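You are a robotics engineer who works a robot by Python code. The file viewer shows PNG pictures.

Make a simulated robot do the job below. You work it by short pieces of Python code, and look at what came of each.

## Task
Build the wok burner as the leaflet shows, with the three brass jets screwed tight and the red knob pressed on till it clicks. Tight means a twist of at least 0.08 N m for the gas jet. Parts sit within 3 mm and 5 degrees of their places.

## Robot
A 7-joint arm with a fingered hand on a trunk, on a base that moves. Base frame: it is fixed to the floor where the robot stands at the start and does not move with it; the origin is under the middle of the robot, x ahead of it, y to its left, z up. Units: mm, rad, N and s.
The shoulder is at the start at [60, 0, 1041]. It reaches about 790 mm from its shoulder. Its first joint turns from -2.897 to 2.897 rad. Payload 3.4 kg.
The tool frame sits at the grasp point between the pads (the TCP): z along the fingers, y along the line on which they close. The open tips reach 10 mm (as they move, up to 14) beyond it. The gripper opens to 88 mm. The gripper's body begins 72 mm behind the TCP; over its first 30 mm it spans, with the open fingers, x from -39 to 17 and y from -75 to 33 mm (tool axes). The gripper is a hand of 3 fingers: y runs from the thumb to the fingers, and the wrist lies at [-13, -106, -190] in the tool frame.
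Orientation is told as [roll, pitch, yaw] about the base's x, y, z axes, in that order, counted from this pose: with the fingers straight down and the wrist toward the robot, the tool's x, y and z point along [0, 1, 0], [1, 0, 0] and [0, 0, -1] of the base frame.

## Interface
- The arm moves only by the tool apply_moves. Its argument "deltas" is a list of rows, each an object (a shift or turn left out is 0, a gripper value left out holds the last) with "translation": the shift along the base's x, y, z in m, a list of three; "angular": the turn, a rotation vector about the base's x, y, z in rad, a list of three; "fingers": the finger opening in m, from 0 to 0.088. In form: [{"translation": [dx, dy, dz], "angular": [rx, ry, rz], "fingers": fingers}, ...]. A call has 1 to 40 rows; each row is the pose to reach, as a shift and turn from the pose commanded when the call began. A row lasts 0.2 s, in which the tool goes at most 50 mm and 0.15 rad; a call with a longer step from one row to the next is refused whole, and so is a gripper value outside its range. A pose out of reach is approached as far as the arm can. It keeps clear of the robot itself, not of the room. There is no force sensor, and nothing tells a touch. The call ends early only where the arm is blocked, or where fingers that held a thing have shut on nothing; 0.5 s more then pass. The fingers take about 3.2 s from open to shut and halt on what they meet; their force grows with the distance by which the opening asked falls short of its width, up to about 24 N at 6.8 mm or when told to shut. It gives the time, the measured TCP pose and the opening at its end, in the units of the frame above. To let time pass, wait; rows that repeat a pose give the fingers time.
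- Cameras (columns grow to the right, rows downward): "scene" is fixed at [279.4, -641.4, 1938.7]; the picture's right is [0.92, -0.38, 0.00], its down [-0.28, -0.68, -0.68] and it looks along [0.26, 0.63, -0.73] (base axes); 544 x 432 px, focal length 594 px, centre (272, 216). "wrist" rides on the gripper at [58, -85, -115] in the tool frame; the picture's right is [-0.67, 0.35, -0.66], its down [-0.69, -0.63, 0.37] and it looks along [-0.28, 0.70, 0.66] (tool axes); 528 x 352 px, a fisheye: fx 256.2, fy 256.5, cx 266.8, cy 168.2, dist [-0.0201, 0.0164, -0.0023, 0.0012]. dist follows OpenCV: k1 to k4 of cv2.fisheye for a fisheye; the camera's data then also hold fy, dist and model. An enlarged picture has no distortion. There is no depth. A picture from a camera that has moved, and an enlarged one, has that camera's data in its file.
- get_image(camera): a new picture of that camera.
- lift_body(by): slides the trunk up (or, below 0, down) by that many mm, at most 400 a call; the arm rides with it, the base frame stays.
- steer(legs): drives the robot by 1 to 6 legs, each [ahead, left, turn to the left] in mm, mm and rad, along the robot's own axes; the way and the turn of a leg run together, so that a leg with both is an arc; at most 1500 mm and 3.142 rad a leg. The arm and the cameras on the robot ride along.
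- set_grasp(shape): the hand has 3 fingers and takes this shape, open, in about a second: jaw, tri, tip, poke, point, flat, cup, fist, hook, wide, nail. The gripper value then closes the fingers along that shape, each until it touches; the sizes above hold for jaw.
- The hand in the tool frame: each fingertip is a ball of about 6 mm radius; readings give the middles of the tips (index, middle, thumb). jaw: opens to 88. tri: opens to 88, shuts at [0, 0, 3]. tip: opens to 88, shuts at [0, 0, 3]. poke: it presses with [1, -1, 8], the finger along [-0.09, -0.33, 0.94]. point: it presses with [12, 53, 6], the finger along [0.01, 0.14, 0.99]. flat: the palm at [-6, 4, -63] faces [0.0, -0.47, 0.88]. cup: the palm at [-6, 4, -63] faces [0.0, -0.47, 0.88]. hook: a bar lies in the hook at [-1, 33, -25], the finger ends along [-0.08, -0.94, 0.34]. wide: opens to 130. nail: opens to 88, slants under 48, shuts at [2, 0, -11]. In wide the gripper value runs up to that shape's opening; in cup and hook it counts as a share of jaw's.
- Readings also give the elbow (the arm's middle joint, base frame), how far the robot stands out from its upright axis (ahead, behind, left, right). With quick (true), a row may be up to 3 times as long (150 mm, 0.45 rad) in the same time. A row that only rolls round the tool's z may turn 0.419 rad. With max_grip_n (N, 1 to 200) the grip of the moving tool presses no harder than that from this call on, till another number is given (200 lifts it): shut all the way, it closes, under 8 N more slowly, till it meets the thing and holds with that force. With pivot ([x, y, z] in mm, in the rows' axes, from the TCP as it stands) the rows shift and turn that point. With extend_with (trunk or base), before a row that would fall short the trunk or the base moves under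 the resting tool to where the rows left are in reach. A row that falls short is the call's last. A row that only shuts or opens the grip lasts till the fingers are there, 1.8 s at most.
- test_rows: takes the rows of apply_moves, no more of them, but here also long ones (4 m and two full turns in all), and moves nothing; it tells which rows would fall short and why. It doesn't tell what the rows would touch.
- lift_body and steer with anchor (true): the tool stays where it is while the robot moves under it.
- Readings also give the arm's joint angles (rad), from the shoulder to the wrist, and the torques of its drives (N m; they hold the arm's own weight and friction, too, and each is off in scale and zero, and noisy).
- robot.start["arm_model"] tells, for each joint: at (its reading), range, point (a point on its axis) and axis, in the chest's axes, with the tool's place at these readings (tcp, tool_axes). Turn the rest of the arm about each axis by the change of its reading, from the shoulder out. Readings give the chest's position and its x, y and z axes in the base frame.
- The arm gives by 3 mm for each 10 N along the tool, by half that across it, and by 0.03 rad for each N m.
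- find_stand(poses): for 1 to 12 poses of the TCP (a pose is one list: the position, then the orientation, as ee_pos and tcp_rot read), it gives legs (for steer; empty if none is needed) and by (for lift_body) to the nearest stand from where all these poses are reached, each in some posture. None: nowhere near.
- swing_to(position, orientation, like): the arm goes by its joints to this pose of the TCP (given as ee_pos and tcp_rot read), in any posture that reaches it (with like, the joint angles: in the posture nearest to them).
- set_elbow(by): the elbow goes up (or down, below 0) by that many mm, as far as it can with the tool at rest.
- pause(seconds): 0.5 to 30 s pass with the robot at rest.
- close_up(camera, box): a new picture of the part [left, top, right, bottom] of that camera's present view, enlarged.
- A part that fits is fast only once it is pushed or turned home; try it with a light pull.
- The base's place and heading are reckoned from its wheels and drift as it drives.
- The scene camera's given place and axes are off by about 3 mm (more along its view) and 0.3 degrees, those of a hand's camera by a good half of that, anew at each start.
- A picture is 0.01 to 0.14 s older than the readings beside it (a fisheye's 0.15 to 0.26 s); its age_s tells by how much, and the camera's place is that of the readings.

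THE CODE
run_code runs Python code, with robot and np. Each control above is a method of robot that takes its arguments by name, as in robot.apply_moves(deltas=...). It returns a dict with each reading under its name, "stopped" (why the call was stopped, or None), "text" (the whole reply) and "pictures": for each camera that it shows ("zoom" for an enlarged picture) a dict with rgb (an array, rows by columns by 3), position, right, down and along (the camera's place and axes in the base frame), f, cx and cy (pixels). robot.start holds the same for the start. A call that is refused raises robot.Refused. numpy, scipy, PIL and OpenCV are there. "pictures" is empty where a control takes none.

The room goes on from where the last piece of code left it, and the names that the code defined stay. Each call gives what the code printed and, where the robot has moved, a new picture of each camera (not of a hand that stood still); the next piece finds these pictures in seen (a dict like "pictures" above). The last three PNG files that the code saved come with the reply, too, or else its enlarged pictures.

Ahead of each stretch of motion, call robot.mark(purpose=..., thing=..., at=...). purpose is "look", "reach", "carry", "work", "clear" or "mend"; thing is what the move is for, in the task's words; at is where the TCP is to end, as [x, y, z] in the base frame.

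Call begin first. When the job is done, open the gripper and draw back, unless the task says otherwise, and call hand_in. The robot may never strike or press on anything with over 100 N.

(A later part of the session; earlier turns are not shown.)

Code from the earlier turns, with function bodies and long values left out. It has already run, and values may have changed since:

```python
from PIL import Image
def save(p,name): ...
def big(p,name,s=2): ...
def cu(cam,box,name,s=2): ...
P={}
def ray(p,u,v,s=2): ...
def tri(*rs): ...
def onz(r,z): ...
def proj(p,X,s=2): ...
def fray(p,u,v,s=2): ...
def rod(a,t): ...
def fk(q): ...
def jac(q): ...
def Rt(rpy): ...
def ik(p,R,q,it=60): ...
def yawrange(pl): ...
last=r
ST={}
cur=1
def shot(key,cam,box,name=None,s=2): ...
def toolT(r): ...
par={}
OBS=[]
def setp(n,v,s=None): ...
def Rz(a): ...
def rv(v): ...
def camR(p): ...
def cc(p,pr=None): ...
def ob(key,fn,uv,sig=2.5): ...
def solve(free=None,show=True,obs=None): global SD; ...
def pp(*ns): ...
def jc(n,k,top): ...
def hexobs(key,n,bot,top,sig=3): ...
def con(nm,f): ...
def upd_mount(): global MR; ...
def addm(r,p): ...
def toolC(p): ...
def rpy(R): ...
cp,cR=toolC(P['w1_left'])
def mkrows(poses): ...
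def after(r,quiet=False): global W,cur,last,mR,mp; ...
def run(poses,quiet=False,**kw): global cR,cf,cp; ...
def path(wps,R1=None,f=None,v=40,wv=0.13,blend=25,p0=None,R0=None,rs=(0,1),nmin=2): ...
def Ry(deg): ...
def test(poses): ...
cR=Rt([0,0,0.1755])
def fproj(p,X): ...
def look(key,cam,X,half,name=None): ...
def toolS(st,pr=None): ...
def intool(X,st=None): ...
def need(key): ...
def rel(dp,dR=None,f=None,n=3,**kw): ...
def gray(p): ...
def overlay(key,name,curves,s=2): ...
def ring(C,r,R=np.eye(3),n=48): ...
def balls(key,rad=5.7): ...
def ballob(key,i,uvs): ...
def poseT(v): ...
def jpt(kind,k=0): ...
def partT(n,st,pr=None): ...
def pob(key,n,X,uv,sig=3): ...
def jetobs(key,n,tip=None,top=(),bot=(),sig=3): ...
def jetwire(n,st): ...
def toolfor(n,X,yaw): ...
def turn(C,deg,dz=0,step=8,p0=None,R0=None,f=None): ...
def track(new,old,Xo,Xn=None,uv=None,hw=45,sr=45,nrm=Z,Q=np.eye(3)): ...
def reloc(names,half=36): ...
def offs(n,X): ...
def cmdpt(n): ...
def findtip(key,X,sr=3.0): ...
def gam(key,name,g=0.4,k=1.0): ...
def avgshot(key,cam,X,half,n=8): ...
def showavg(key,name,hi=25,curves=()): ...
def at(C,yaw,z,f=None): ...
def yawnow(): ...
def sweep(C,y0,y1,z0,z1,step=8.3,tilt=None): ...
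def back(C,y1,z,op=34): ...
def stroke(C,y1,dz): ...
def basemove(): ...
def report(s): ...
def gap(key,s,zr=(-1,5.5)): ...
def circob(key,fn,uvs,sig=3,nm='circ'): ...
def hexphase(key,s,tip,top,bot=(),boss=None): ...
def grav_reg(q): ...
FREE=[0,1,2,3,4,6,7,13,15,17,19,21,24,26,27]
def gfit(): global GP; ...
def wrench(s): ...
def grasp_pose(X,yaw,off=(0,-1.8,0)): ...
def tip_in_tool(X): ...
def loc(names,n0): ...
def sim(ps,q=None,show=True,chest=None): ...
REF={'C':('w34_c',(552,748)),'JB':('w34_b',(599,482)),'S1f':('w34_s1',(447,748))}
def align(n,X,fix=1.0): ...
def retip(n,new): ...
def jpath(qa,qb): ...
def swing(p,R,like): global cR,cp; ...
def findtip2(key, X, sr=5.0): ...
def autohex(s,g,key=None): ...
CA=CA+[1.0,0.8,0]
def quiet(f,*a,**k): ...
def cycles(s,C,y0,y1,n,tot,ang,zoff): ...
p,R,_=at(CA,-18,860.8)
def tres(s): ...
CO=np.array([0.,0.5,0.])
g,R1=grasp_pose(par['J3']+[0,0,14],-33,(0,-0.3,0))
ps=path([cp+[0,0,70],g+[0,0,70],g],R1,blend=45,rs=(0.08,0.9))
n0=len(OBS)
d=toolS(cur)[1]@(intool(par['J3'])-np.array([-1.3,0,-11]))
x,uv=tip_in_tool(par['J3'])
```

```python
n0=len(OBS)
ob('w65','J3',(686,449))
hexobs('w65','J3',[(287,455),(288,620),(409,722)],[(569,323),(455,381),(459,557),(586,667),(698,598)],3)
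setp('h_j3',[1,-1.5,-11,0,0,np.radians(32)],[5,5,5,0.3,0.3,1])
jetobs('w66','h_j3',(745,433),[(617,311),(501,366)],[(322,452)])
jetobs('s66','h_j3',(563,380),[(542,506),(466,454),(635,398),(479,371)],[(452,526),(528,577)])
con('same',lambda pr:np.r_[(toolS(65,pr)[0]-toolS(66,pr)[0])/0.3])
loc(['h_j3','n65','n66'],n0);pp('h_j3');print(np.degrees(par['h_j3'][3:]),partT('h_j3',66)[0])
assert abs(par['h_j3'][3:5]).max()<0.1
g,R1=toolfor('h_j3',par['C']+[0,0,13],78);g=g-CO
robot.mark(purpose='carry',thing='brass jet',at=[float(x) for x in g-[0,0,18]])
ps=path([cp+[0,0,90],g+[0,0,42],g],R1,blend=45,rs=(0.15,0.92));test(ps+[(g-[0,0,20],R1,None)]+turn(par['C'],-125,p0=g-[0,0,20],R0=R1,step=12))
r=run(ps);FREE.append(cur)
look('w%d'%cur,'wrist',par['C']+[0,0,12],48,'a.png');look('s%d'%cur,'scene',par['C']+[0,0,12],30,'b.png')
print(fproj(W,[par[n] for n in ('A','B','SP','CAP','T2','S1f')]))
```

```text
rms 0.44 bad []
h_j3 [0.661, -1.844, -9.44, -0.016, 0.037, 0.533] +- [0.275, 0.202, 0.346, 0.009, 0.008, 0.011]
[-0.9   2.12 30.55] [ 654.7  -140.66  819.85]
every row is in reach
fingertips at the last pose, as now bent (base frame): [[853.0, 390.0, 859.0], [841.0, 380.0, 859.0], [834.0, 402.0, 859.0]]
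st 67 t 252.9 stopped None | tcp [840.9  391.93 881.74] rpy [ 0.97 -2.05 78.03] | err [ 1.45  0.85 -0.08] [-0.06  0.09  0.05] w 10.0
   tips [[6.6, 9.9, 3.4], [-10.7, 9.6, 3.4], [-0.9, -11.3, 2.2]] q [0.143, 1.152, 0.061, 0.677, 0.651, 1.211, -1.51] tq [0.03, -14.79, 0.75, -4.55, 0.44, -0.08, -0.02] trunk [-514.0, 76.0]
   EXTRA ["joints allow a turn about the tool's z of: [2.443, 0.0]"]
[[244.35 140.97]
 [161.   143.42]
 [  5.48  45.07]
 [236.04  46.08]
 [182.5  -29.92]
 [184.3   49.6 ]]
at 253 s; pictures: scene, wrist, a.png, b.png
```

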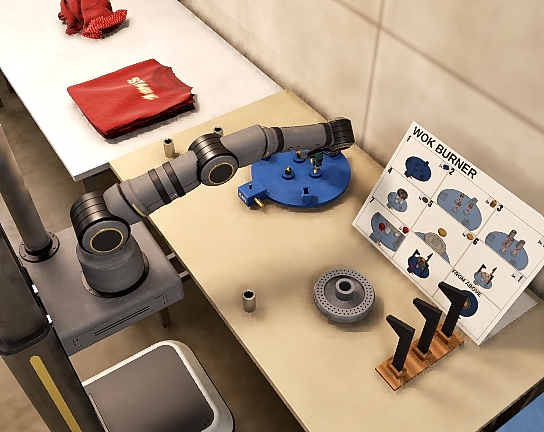

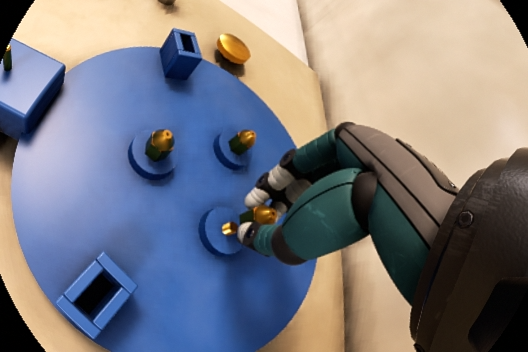

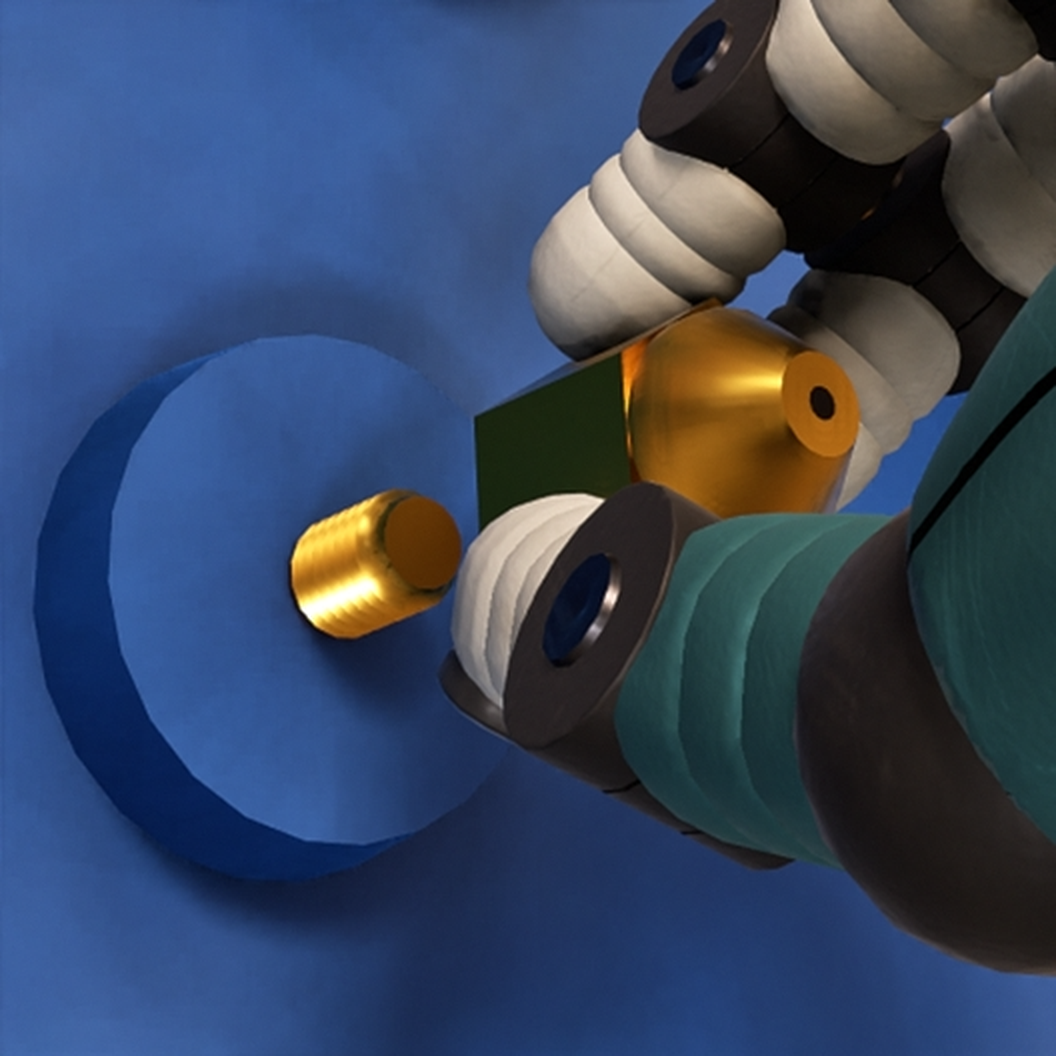

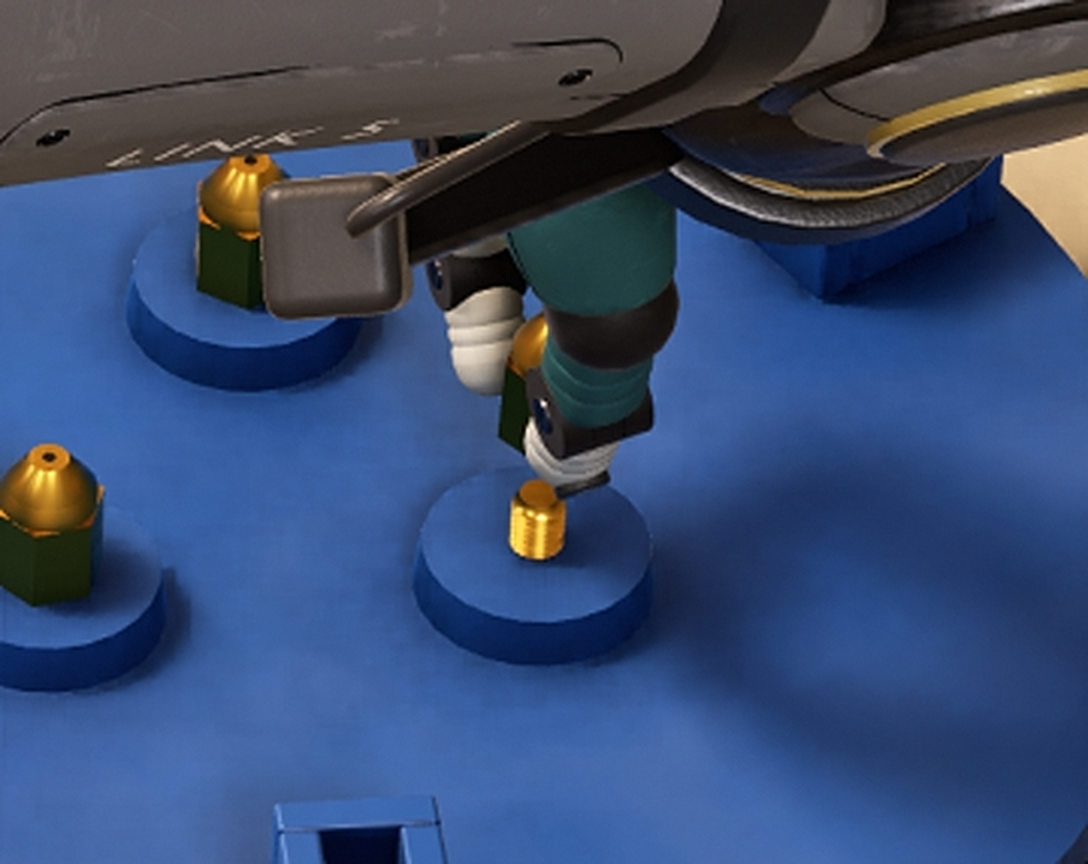

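```python
setp('JA',par['A']+[0,0,12.45]);con('JA',lambda pr:(pr['JA']-pr['A']-[0,0,12.45])/np.array([.15,.15,.2]))
def tipobs(names):
    for n in names:
        k='w%d_%s'%(cur,n);look(k,'wrist',par[n],36);need(k);uv,sc=findtip2(k,par[n]);print(n,uv.round(1),round(sc,1))
        if sc>0.9: ob(k,n,uv);REF[n]=(k,uv)
tipobs(['JA','JB']);ob('w67','C',(423,542));ob('s67','JA',(251,160));ob('s67','JB',(49,457))
setp('h_j3b',par['h_j3'],[5,5,5,0.3,0.3,1])
con('slip',lambda pr:(pr['h_j3b']-pr['h_j3'])/np.array([.25,.3,.25,.015,.015,.05]))
jetobs('w67','h_j3b',(822,403),[(715,297),(620,352)],[(474,418)])
jetobs('s67','h_j3b',None,[(506,368)],[(499,437)])
solve();pp('h_j3','h_j3b','n67','w_t');e=offs('h_j3b',par['C'])
look('w67_s3','wrist',[779,319,871],55,'b.png')
look('w67_s1','wrist',par['S1f'],36)
setp('S3f',onz(ray(cc(P['w67_s3']),528,528),871.5),0.01)
overlay('w67','a.png',jetwire('h_j3b',cur)+[ring(par['C'],3),ring(par['C']-[0,0,10],17)])
```

```text
JA [522.4 553.6] 2.1
JB [570.4 570.4] 2.2
rms 0.47 bad []
h_j3 [0.834, -1.833, -9.33, -0.015, 0.038, 0.535] +- [0.335, 0.259, 0.444, 0.008, 0.007, 0.011]
h_j3b [0.63, -2.256, -9.392, -0.003, 0.03, 0.591] +- [0.37, 0.274, 0.479, 0.01, 0.01, 0.019]
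n67 [-0.01, -0.184, 0.579, 0.001, 0.0, -0.0] +- [0.294, 0.337, 0.363, 0.001, 0.001, 0.001]
w_t [-0.141, -1.241, 0.974] +- [0.276, 0.228, 0.295]
h_j3b offset [ 2.    0.11 13.45] lean [ 0.75 -0.52]
at 253 s; pictures: b.png, a.png
```

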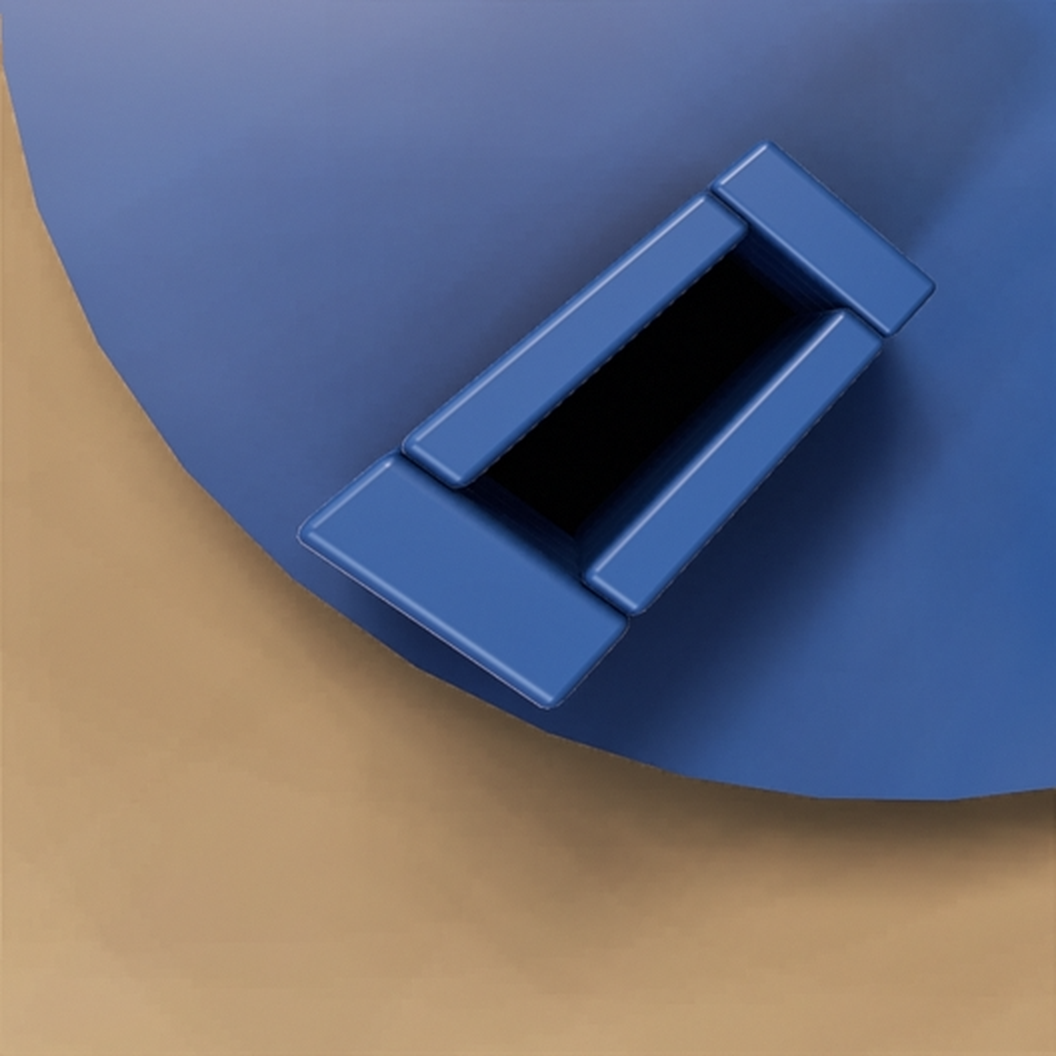

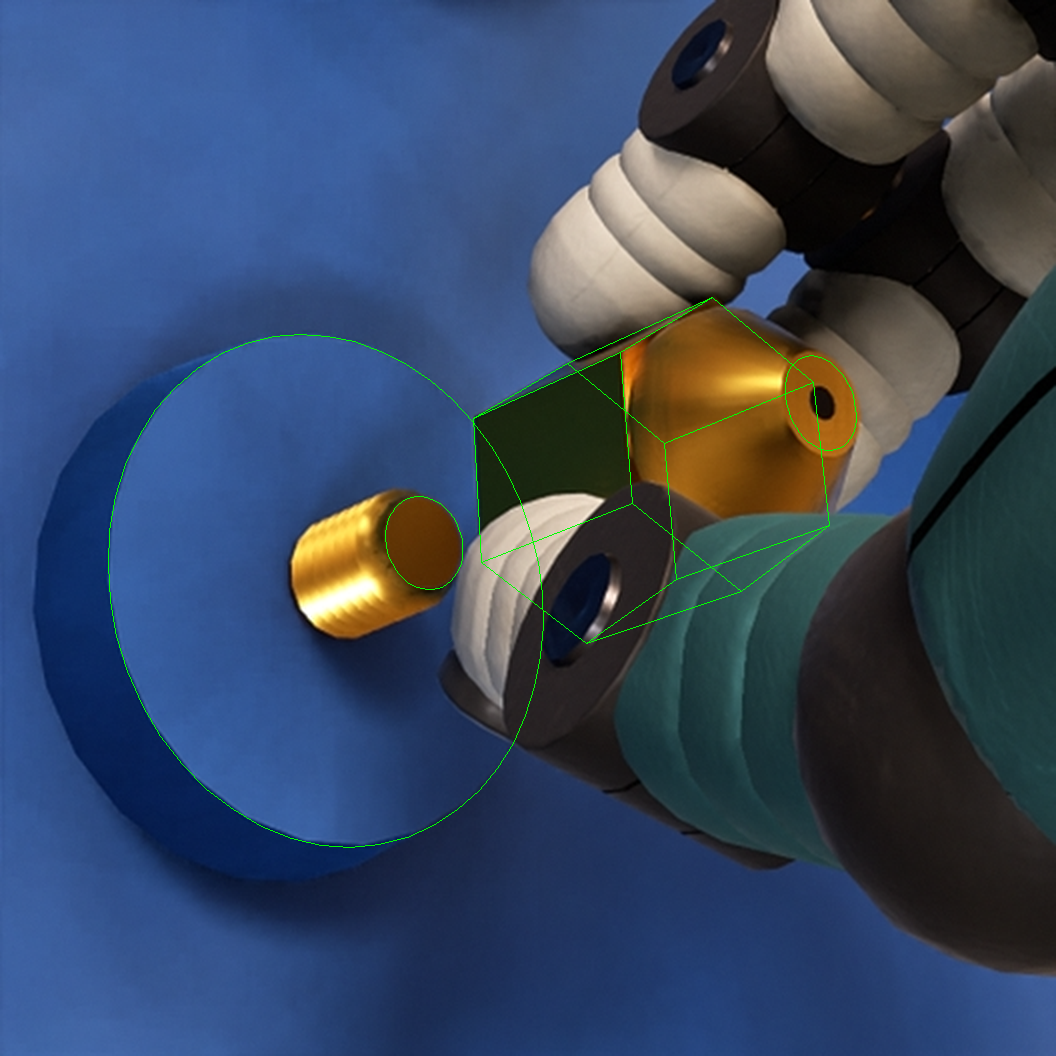

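```python
setp('S3f',onz(ray(cc(P['w67_s3']),748,226),871.5),0.01);REF['S3f']=('w67_s3',(748,226))
FS=['JA','JB','S3f']
g,R1=align('h_j3b',par['C']+[0,0,2.5])
r=run(path([cp+(g-cp)*[1,1,0.5],g],R1,nmin=4,blend=3));FREE.append(cur)
reloc(FS);e=offs('h_j3b',par['C'])
assert np.hypot(*e[:2])<1.8
g,R1=align('h_j3b',par['C']+[0,0,-3],0)
r=run(path([cp+(g-cp)*[1,1,0.3],g],R1,nmin=4,blend=2))
reloc(FS);e=offs('h_j3b',par['C']);gfit();w_=wrench(cur)
if e[2]<-1.3 and w_[2]>-3:
    r=run(path([cp+[-e[0]/2,-e[1]/2,-7.4-e[2]]],nmin=3))
    reloc(FS);e=offs('h_j3b',par['C']);wrench(cur)
look('w%d'%cur,'wrist',par['C'],46);overlay('w%d'%cur,'a.png',jetwire('h_j3b',cur)+[ring(par['C']-[0,0,10],17)]);autohex('C',4.25,'w%d'%cur)
```

```text
st 68 t 254.0 stopped None | tcp [837.21 391.09 871.18] rpy [ 0.15 -1.8  78.1 ] | err [-0.11  0.03  0.34] [0.06 0.09 0.09] w 10.1
   tips [[6.6, 9.9, 3.4], [-9.7, 9.6, 3.1], [-0.9, -11.3, 2.2]] q [0.147, 1.124, 0.066, 0.763, 0.656, 1.15, -1.552] tq [-0.36, -13.93, 0.65, -4.41, 0.37, -0.07, 0.0] trunk [-514.0, 76.0]
   EXTRA ["joints allow a turn about the tool's z of: [2.618, -0.175]"]
[('JA', [507.0, 537.1], 0.98), ('JB', [549.5, 556.6], 0.99), ('S3f', [596.6, 456.8], 0.99)]
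rms 0.45 bad []
h_j3b offset [-0.7  -0.38  2.48] lean [-0.05 -0.1 ]
st 69 t 255.1 stopped None | tcp [839.23 391.07 864.31] rpy [ 0.18 -1.78 78.04] | err [ 1.21 -0.37 -1.05] [0.04 0.12 0.03] w 9.7
   tips [[6.6, 9.9, 3.4], [-9.9, 9.9, 3.2], [0.0, -10.5, 2.1]] q [0.147, 1.136, 0.07, 0.761, 0.656, 1.141, -1.559] tq [-0.59, -13.37, 0.93, -3.99, 0.36, 0.34, 0.04] trunk [-514.0, 76.0]
   EXTRA ["joints allow a turn about the tool's z of: [2.618, -0.175]"]
[('JA', [527.2, 571.8], 0.97), ('JB', [579.5, 596.0], 0.98), ('S3f', [626.0, 487.2], 0.99)]
rms 0.43 bad []
h_j3b offset [-0.44  0.28 -4.28] lean [ 0.02 -0.1 ]
res [0.25, 0.332, 0.133, 0.176, 0.042, 0.075, 0.031]
st 69 hand applies F [-1.5  0.4 -0.8] M [0.021, -0.005, 0.018] +- [0.82 0.49 0.65 0.08]
st 70 t 256.1 stopped None | tcp [839.36 391.96 862.95] rpy [ 0.16 -1.86 78.  ] | err [1.11 0.66 0.71] [ 0.11  0.09 -0.01] w 9.8
   tips [[6.6, 9.9, 3.4], [-9.9, 9.9, 3.2], [0.0, -10.5, 2.1]] q [0.147, 1.145, 0.07, 0.752, 0.656, 1.143, -1.559] tq [-0.23, -12.76, 0.66, -3.07, 0.13, 0.27, 0.03] trunk [-514.0, 76.0]
   EXTRA ["joints allow a turn about the tool's z of: [2.618, 0.0]"]
[('JA', [535.4, 541.6], 0.95), ('JB', [590.3, 558.8], 0.98), ('S3f', [637.0, 448.3], 0.99)]
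rms 0.39 bad []
h_j3b offset [ 0.23 -0.05 -6.55] lean [-0.02 -0.12]
st 70 hand applies F [-1.8  0.1 -2.9] M [0.042, -0.023, -0.006] +- [0.82 0.49 0.65 0.08]
w70 hex 48.5 in hand 30.5 tip in tool [ -1.96   1.32 -13.2 ] q 2.5 1.1
at 256 s; pictures: scene, wrist, a.png
```

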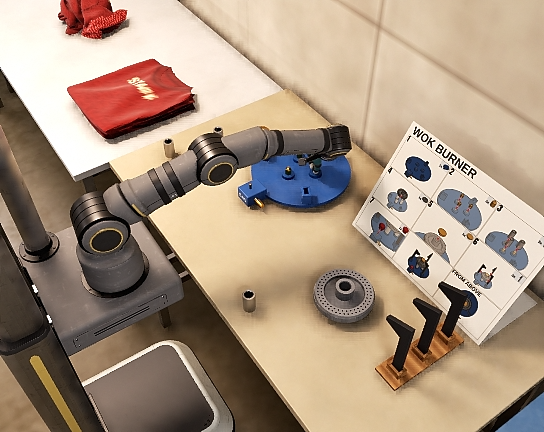

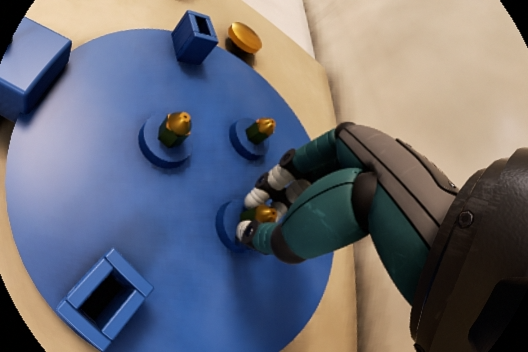

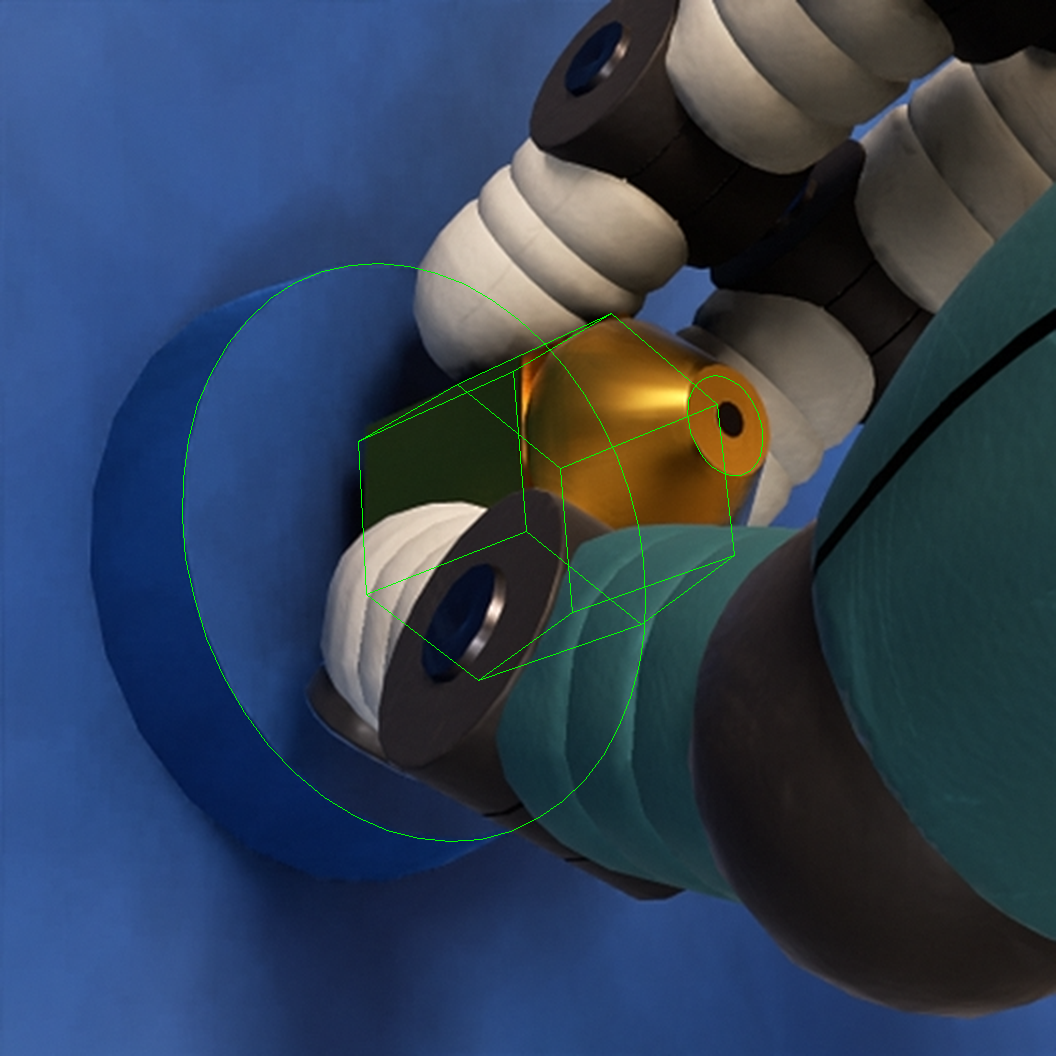

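```python
CC=cmdpt('h_j3b');print(CC,par['C'])
robot.mark(purpose='work',thing='brass jet',at=[float(x) for x in mp])
ps=turn(CC,-124,dz=-0.3,step=7.5)
ps=[(p+(R@np.array([-1.0,0,0])+[0.3,0,0])*min(1,(i+1)/4),R,f) for i,(p,R,f) in enumerate(ps)]
r=run(ps);report('C');wrench(cur)
GO=np.array([0,-0.4,0]);CC=par['C']+[-0.3,-0.4,0]
r=run(back(CC,76,863.8,35));FREE.append(cur);ang,x=autohex('C',3.8);big(P['w%d'%cur],'b.png')
```

```text
[840.63 391.73 852.87] [841.16 392.21 859.52]
st 71 t 260.0 stopped None | tcp [842.08 395.12 862.37] rpy [  0.12  -1.97 -46.02] | err [0.89 1.86 0.43] [-0.1  -0.19 -0.03] w 10.5
   tips [[6.6, 9.9, 3.4], [-9.9, 9.9, 3.2], [0.0, -10.5, 2.1]] q [-0.792, 1.333, -1.227, 1.066, 0.623, 0.955, 1.012] tq [1.17, -11.16, -5.8, -0.4, -0.83, 0.67, -0.07] trunk [-514.0, 76.0]
   EXTRA ["joints allow a turn about the tool's z of: [0.349, -2.269]"]
s71 gap 3.75 side 0.25
base shift [('SP', [0.01, 0.26], 0.94), ('S2', [0.13, 0.03], 0.98), ('S3', [0.01, -0.07], 0.87)]
st 71 hand applies F [-3.5 -2.8  0.3] M [-0.025, 0.024, -0.09] +- [0.92 0.4  0.71 0.08]
st 72 t 265.1 stopped None | tcp [840.63 390.86 864.47] rpy [-0.16 -0.01 75.77] | err [ 0.15 -1.05  0.67] [-0.03 -0.15 -0.23] w 36.0
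   tips [[5.2, 23.0, 3.1], [-9.8, 24.3, 2.7], [-0.5, -24.4, 1.5]] q [0.098, 1.124, -0.024, 0.775, 0.71, 1.124, -1.534] tq [-0.03, -13.74, 0.33, -4.85, 0.31, 0.07, 0.0] trunk [-514.0, 76.0]
   EXTRA ["joints allow a turn about the tool's z of: [2.443, 0.0]"]
w72 hex 42.5 in hand 26.7 tip in tool [ -0.69   1.96 -10.65] q 2.6 3.2
at 265 s; pictures: scene, wrist, a.png, b.png
```

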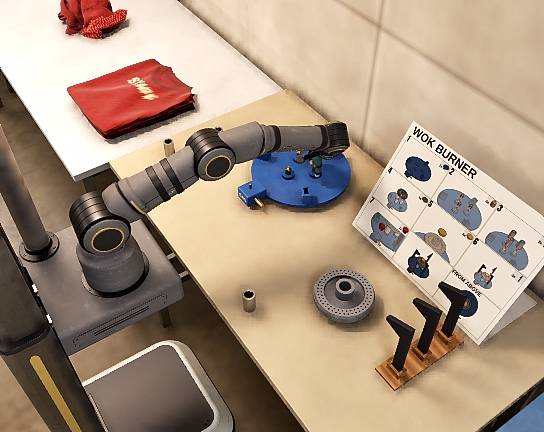

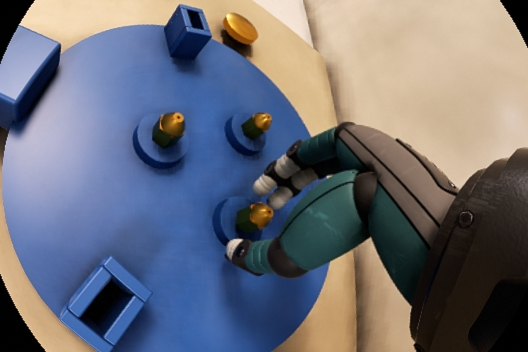

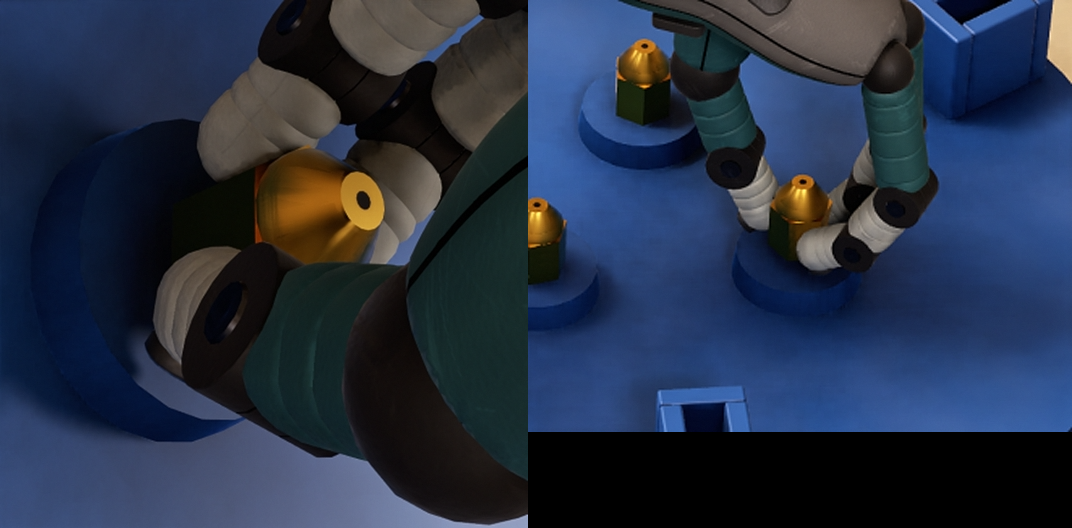

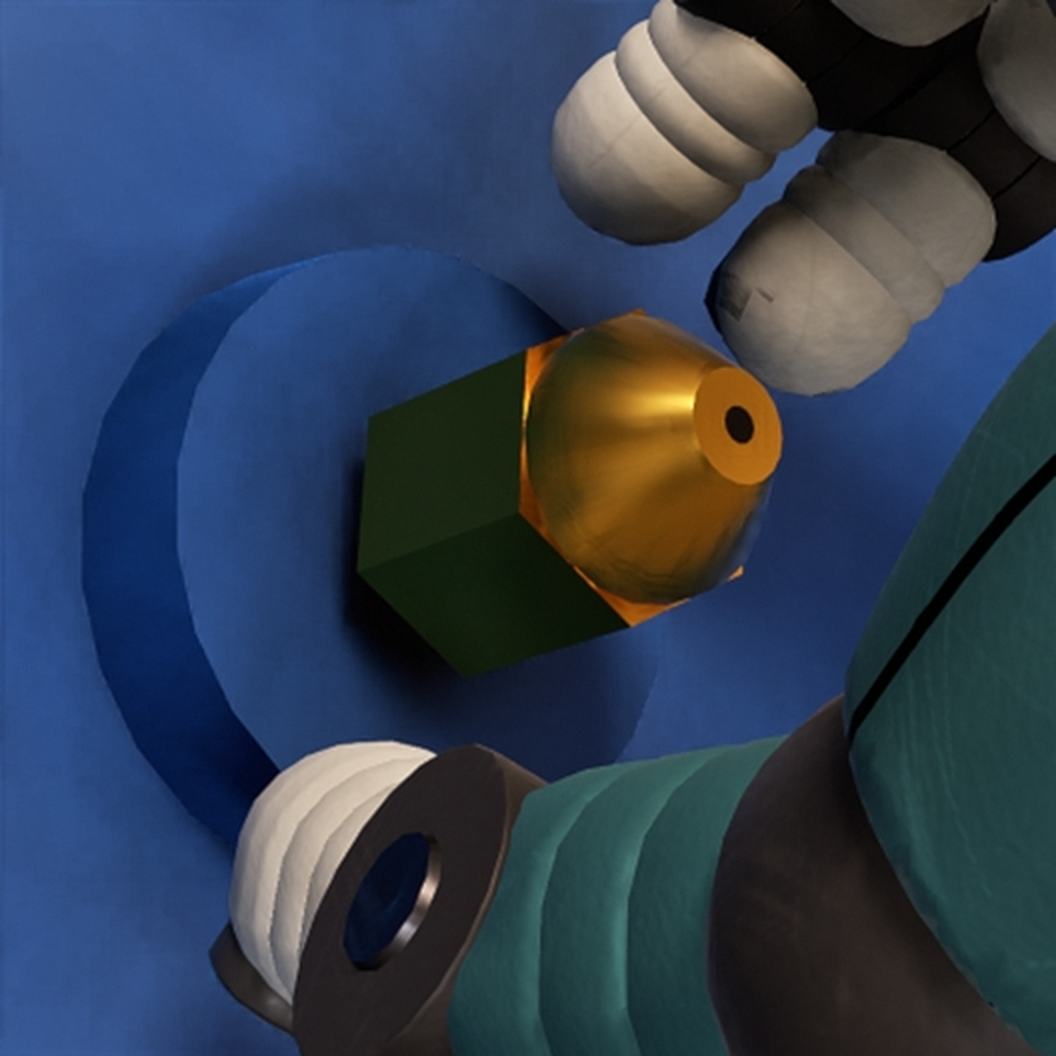

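```python
CC=CC+[0.3,0.4,0]
tot,ang=cycles('C',CC,76,-46,7,126.5,42.5,0.3)
big(P['w%d'%cur],'a.png')
```

```text
st 74 tot 238 hex 51.5 in hand 35.5 gap 3.40 (exp 3.43) tip [ -0.26  -0.95 -12.39] F [0.2 2.5 0.2] Mz -0.09 tips [[5.6, 11.1], [-9.1, 8.2], [0.2, -10.9]] q [0.099, 1.131, -0.014, 0.768]
st 76 tot 350 hex 59.5 in hand 43.5 gap 3.00 (exp 3.04) tip [ -1.2    0.66 -11.37] F [-0.4  1.3 -0.1] Mz -0.08 tips [[7.5, 9.5], [-8.8, 7.7], [0.2, -10.9]] q [0.112, 1.134, 0.016, 0.759]
st 78 tot 469 hex 0.0 in hand 44.0 gap 2.60 (exp 2.62) tip [ -1.64   0.71 -11.23] F [ 2.2 -0.8  0.9] Mz -0.09 tips [[5.8, 10.0], [-8.0, 7.9], [-0.4, -10.6]] q [0.103, 1.136, -0.007, 0.759]
st 80 tot 592 hex 56.5 in hand 40.5 gap 2.10 (exp 2.19) tip [ -0.97  -0.02 -12.36] F [-4.   1.4  0.9] Mz -0.07 tips [[3.6, 10.6], [-9.1, 8.0], [-0.5, -11.7]] q [0.101, 1.134, -0.012, 0.764]
st 82 tot 710 hex 59.0 in hand 43.0 gap 1.75 (exp 1.78) tip [  0.23   0.07 -12.74] F [0.  3.2 0. ] Mz -0.10 tips [[6.3, 10.4], [-9.4, 8.0], [0.7, -11.0]] q [0.105, 1.14, -0.003, 0.756]
st 84 tot 832 hex 56.5 in hand 40.5 gap 1.35 (exp 1.36) tip [ -0.74   1.1  -11.63] F [-1.2  3.2  3.5] Mz -0.11 tips [[5.5, 11.0], [-8.4, 6.9], [0.6, -11.2]] q [0.112, 1.138, 0.012, 0.759]
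st 86 tot 951 hex 58.0 in hand 42.0 gap 0.90 (exp 0.95) tip [ -0.85  -1.05 -12.9 ] F [0.6 2.  2.4] Mz -0.07 tips [[4.4, 11.6], [-9.5, 7.9], [-1.2, -11.0]] q [0.099, 1.138, -0.007, 0.759]
at 339 s; pictures: scene, wrist, a.png
```

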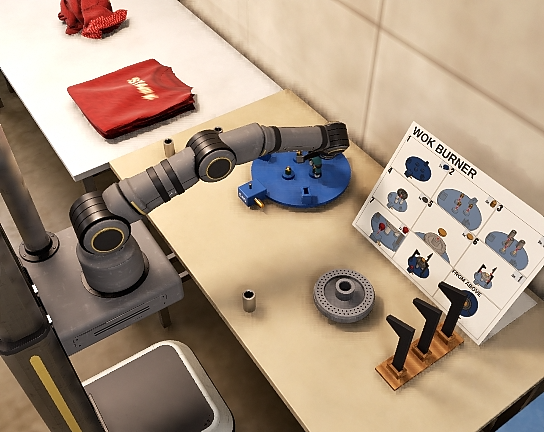

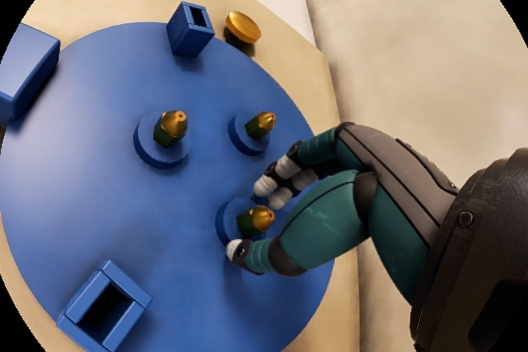

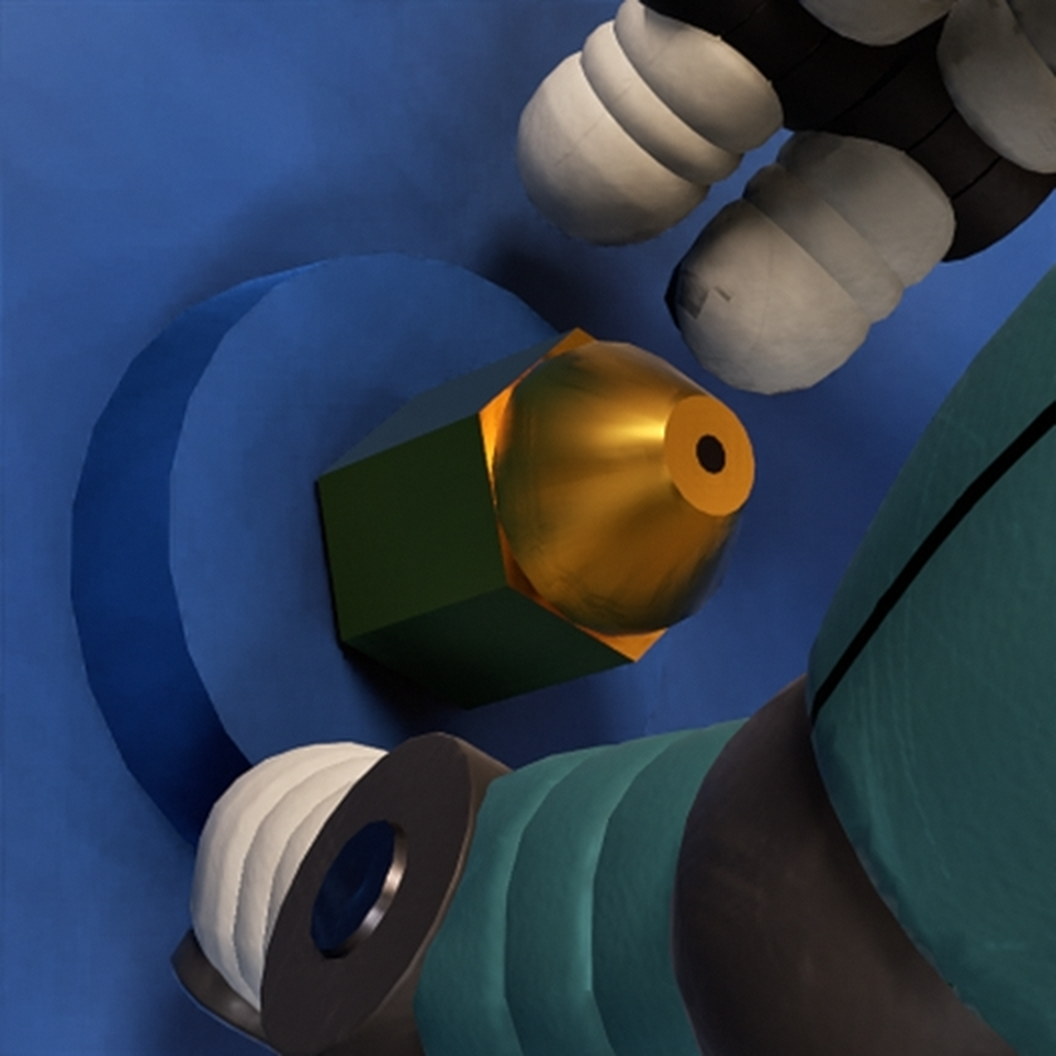

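```python
z=cp[2]
test(sweep(CC,76,-58,z,z-0.4,step=7.5))
def twist(s=None):
    s=s or cur;t=np.array(ST[s]['joint torques'])-grav_reg(np.array(ST[s]['joint angles']))@GP;return round((t[6]+0.148*t[5])/0.8,3)
def log(s,g):
    a,x=quiet(autohex,s,g);w=quiet(wrench,cur)
    print('st',cur,'yaw %.0f hex %.1f in hand %.1f'%(yawnow(),a,(a-yawnow())%60),'tip',x,'F',w[:3].round(1),'Mz %.2f'%w[5],'twist',twist(),last['fingertips']);return a,x
gfit();print([twist(s) for s in range(73,87)])
r=quiet(run,[(cp,cR,0)]+sweep(CC,76,-26,z,z-0.4,step=7.5),max_grip_n=13);log('C',0.55)
ims=[P['w%d'%cur]['rgb']]
for y in (-36,-46,-56):
    r=quiet(run,sweep(CC,yawnow(),y,cp[2],cp[2],step=4));a,x=log('C',0.5);ims.append(P['w%d'%cur]['rgb'])
    if r['stopped'] or x[0]<-4: break
Image.fromarray(np.hstack([a[100:420,120:420] for a in ims])).save('a.png')
```

```text
every row is in reach
fingertips at the last pose, as now bent (base frame): [[858.0, 376.0, 857.0], [846.0, 367.0, 857.0], [829.0, 413.0, 857.0]]
res [0.234, 0.327, 0.123, 0.173, 0.041, 0.072, 0.029]
[np.float64(0.116), np.float64(-0.017), np.float64(0.104), np.float64(-0.001), np.float64(0.091), np.float64(0.022), np.float64(0.076), np.float64(-0.005), np.float64(0.131), np.float64(-0.031), np.float64(0.133), np.float64(-0.02), np.float64(0.088), np.float64(-0.0)]
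st 87 yaw -26 hex 17.0 in hand 43.0 tip [ -0.37  -0.22 -11.92] F [-2.   3.2  2.8] Mz -0.14 twist 0.192 [[4.1, 8.7, 4.3], [-9.2, 5.6, 3.3], [0.0, -12.7, 2.6]]
st 88 yaw -36 hex 11.5 in hand 47.5 tip [ -0.68  -0.33 -12.14] F [-1.2  3.1  3. ] Mz -0.15 twist 0.19 [[4.1, 8.7, 4.3], [-9.1, 7.5, 3.9], [-0.7, -11.8, 2.6]]
st 89 yaw -46 hex 6.5 in hand 52.5 tip [ -0.61  -1.08 -12.98] F [0.9 2.8 2.8] Mz -0.15 twist 0.172 [[6.0, 8.7, 3.0], [-9.3, 6.6, 2.6], [-1.6, -12.7, 2.3]]
st 90 yaw -56 hex 59.0 in hand 55.0 tip [ -1.14  -0.05 -12.22] F [-1.6  3.2  2.1] Mz -0.19 twist 0.209 [[4.2, 9.5, 3.2], [-8.7, 7.2, 2.3], [-1.6, -12.7, 2.3]]
at 347 s; pictures: scene, wrist, a.png
```

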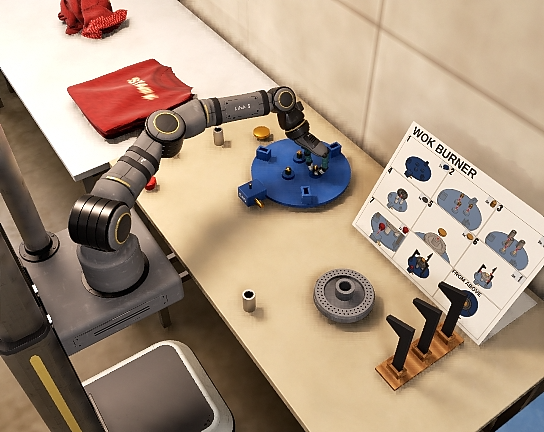

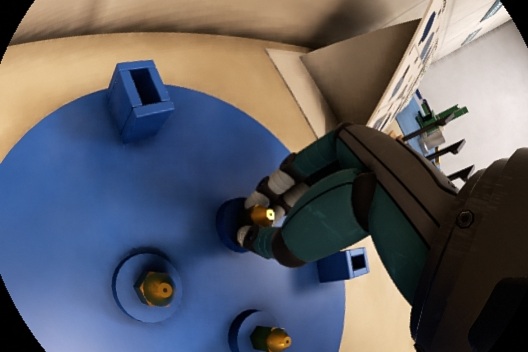

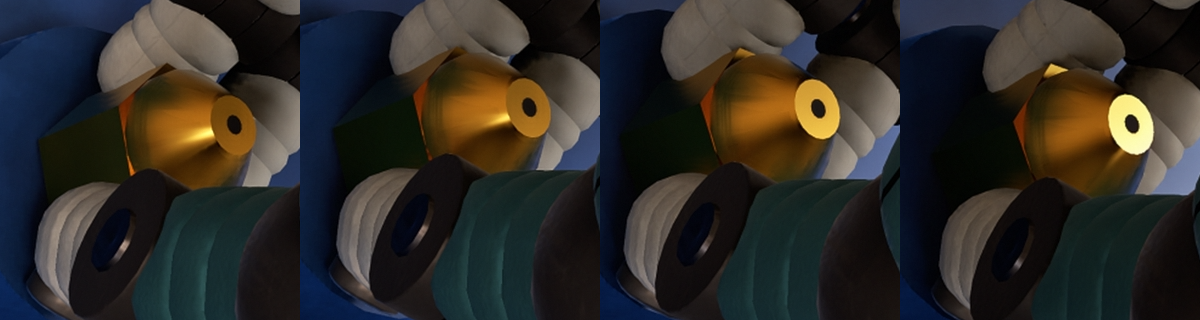

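```python
GO=np.array([0,0.5,0])
r=run(back(CC,17,860.9,35));FREE.append(cur);log('C',0.5)
ims=[P['w%d'%cur]['rgb']]
r=quiet(run,[(cp,cR,0)]+sweep(CC,17,1,cp[2],cp[2],step=4),max_grip_n=18);a,x=log('C',0.5);ims.append(P['w%d'%cur]['rgb'])
for y in (-8,-16):
    if r['stopped'] or abs(x[0])>3.5: break
    r=quiet(run,sweep(CC,yawnow(),y,cp[2],cp[2],step=3.5));a,x=log('C',0.5);ims.append(P['w%d'%cur]['rgb'])
Image.fromarray(np.hstack([a[100:420,120:420] for a in ims])).save('a.png')
```

```text
st 91 t 351.4 stopped None | tcp [842.35 392.46 860.29] rpy [-0.29  0.14 17.  ] | err [ 1.04  0.72 -0.61] [-0.31  0.05  0.  ] w 35.8
   tips [[5.3, 23.4, 2.7], [-9.0, 23.2, 2.8], [0.3, -24.0, 0.9]] q [-0.3, 0.82, -0.386, 1.398, 0.771, 0.396, -0.635] tq [-0.02, -12.52, -1.61, -4.55, 0.12, -0.3, -0.02] trunk [-514.0, 76.0]
   EXTRA ["joints allow a turn about the tool's z of: [1.396, -1.047]"]
st 91 yaw 17 hex 59.0 in hand 42.0 tip [  0.32  -0.18 -11.54] F [-0.3 -0.1  0.5] Mz 0.05 twist -0.028 [[5.3, 23.4, 2.7], [-9.0, 23.2, 2.8], [0.3, -24.0, 0.9]]
st 92 yaw 1 hex 58.5 in hand 57.5 tip [ -0.89   0.05 -10.83] F [-1.9  1.   1.1] Mz -0.21 twist 0.257 [[4.0, 9.4, 3.6], [-9.5, 7.8, 4.1], [-3.8, -11.7, 1.9]]
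st 93 yaw -8 hex 51.5 in hand 59.5 tip [ -0.83   0.58 -10.62] F [-1.6  2.  -0.1] Mz -0.26 twist 0.356 [[4.0, 9.4, 3.6], [-9.5, 7.8, 4.1], [-2.3, -10.7, 1.9]]
st 94 yaw -16 hex 48.0 in hand 4.0 tip [  0.6   -0.21 -11.69] F [-3.2  4.5  2.3] Mz -0.29 twist 0.439 [[4.6, 8.7, 3.0], [-9.5, 7.8, 4.1], [-2.4, -10.8, 1.8]]
at 357 s; pictures: scene, wrist, a.png
```

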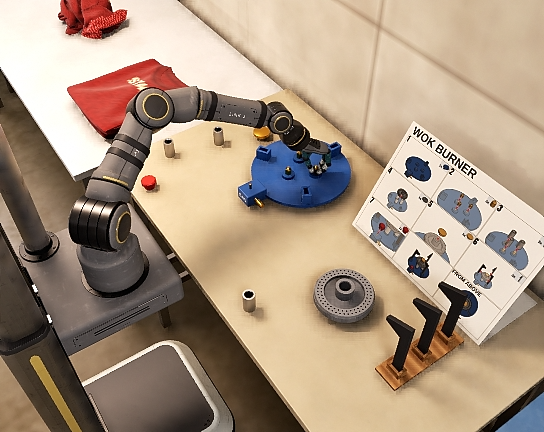

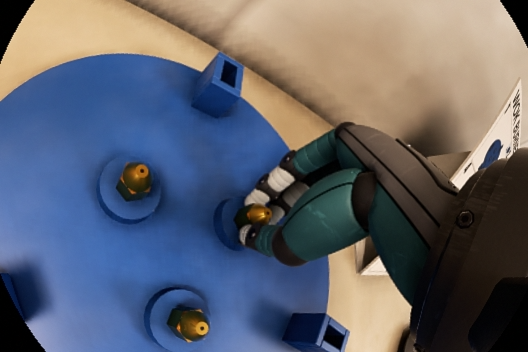

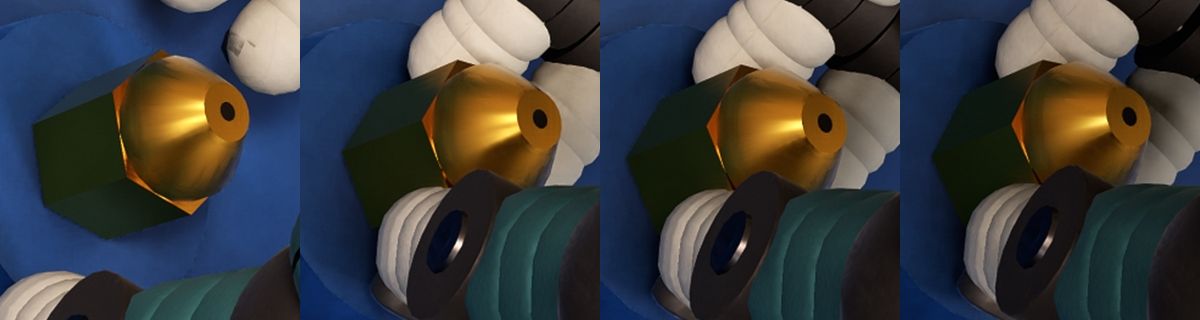

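```python
robot.mark(purpose='clear',thing='brass jet',at=[float(x) for x in cp+[0,0,30]])
r=quiet(run,[(cp,cR,35)]);FREE.append(cur);log('C',0.45)
CA=par['A']+[-0.3,-0.4,0]
p,R,_=at(CA,24,860.9)
robot.mark(purpose='reach',thing='brass jet',at=[float(x) for x in p])
r=run(path([cp+[0,0,36],p+[0,0,36],p],R,blend=14,rs=(0.15,0.8),v=22));FREE.append(cur);a,x=log('A',0.5)
ims=[P['w%d'%cur]['rgb']]
if abs(x[0]-0.5)<1.5 and abs(x[1])<2.5:
    robot.mark(purpose='work',thing='brass jet',at=[float(x) for x in p])
    r=quiet(run,[(cp,cR,0)]+sweep(CA,24,2,cp[2],cp[2],step=3.8),max_grip_n=18);a,x=log('A',0.5);ims.append(P['w%d'%cur]['rgb'])
    if not r['stopped'] and abs(x[0])<3.5:
        r=quiet(run,sweep(CA,yawnow(),-7,cp[2],cp[2],step=3.5));a,x=log('A',0.5);ims.append(P['w%d'%cur]['rgb'])
Image.fromarray(np.hstack([a[100:420,120:420] for a in ims])).save('a.png')
```

```text
st 95 yaw -16 hex 46.5 in hand 2.5 tip [ -0.78   0.97 -11.57] F [-0.5 -0.2  0.3] Mz -0.03 twist 0.022 [[5.0, 23.2, 3.0], [-10.0, 22.8, 2.7], [0.7, -24.1, 2.2]]
st 96 t 361.0 stopped None | tcp [827.09 461.22 859.79] rpy [ 0.19  0.02 24.11] | err [ 0.11 -1.43 -1.11] [0.17 0.09 0.11] w 36.5
   tips [[5.0, 23.2, 3.0], [-10.0, 22.8, 2.7], [-0.2, -24.6, 1.7]] q [-0.424, 0.85, -0.405, 1.351, 0.794, 0.424, -0.637] tq [-0.22, -11.94, -1.95, -4.44, 0.03, -0.45, 0.03] trunk [-514.0, 76.0]
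   EXTRA ["joints allow a turn about the tool's z of: [1.396, -1.047]"]
st 96 yaw 24 hex 6.0 in hand 42.0 tip [  0.81   0.01 -12.02] F [ 0.9  0.1 -0.9] Mz -0.04 twist 0.003 [[5.0, 23.2, 3.0], [-10.0, 22.8, 2.7], [-0.2, -24.6, 1.7]]
st 97 yaw 2 hex 6.5 in hand 4.5 tip [  0.18   0.8  -12.52] F [-0.3  1.3  1.8] Mz -0.23 twist 0.2 [[5.3, 10.0, 2.2], [-10.0, 6.8, 3.1], [-4.6, -9.9, 0.5]]
st 98 yaw -7 hex 5.0 in hand 12.0 tip [  0.84   0.63 -12.89] F [2.1 1.6 2.6] Mz -0.29 twist 0.263 [[5.9, 10.1, 3.6], [-8.9, 5.6, 1.8], [-4.6, -9.9, 0.5]]
at 366 s; pictures: scene, wrist, a.png
```

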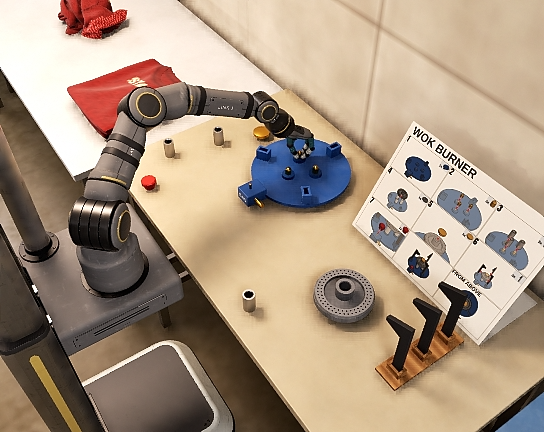

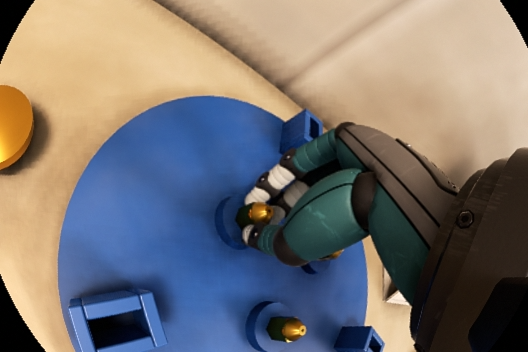

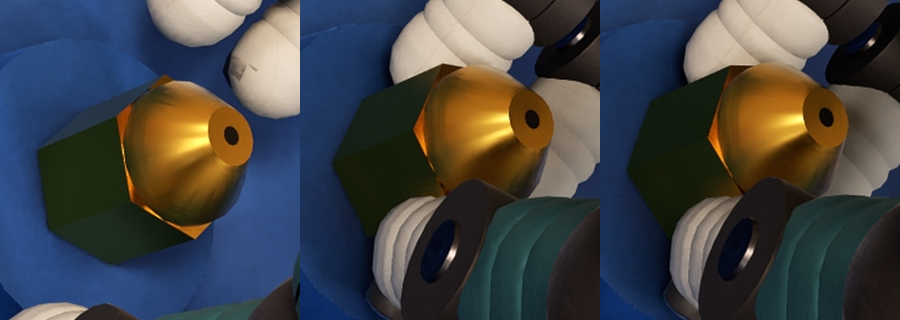

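```python
robot.mark(purpose='clear',thing='brass jet',at=[float(x) for x in cp+[0,0,50]])
r=quiet(run,[(cp,cR,35)]);FREE.append(cur);log('A',0.45)
CO=np.array([0.4,0.3,0.])
g,R1=grasp_pose(par['T2']+[0,0,16],5,(0,-1.5,0))
robot.mark(purpose='reach',thing='tube',at=[float(x) for x in par['T2']-[0,0,12]])
ps=path([cp+[0,0,60],g+[0,0,40],g],R1,blend=35,rs=(0.1,0.9))
ps=[(p,R,50 if i>=2 else None) for i,(p,R,f) in enumerate(ps)]
r=run(ps);FREE.append(cur)
look('w%d'%cur,'wrist',par['T2']+[0,0,-15],62,'a.png');look('s%d'%cur,'scene',par['T2']+[0,0,-10],30,'b.png');print(cur)
```

```text
st 99 yaw -7 hex 1.0 in hand 8.0 tip [  0.05   0.29 -11.99] F [-0.5 -0.4  0.6] Mz -0.02 twist 0.008 [[4.4, 23.3, 2.9], [-10.4, 23.9, 3.2], [0.8, -25.4, 1.3]]
st 100 t 370.0 stopped None | tcp [654.62 641.45 883.47] rpy [-0.05 -0.21  4.61] | err [ 1.17 -0.6  -2.23] [-0.04 -0.22 -0.39] w 51.3
   tips [[5.8, 32.1, 3.1], [-10.2, 31.1, 3.9], [-2.0, -30.9, 3.3]] q [-1.463, 1.012, -1.091, 1.501, 0.602, 0.609, 0.531] tq [-0.58, -11.16, -5.19, -2.8, -0.13, -0.51, 0.08] trunk [-514.0, 76.0]
   EXTRA ["joints allow a turn about the tool's z of: [1.047, -2.269]"]
100
at 370 s; pictures: scene, wrist, a.png, b.png
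```

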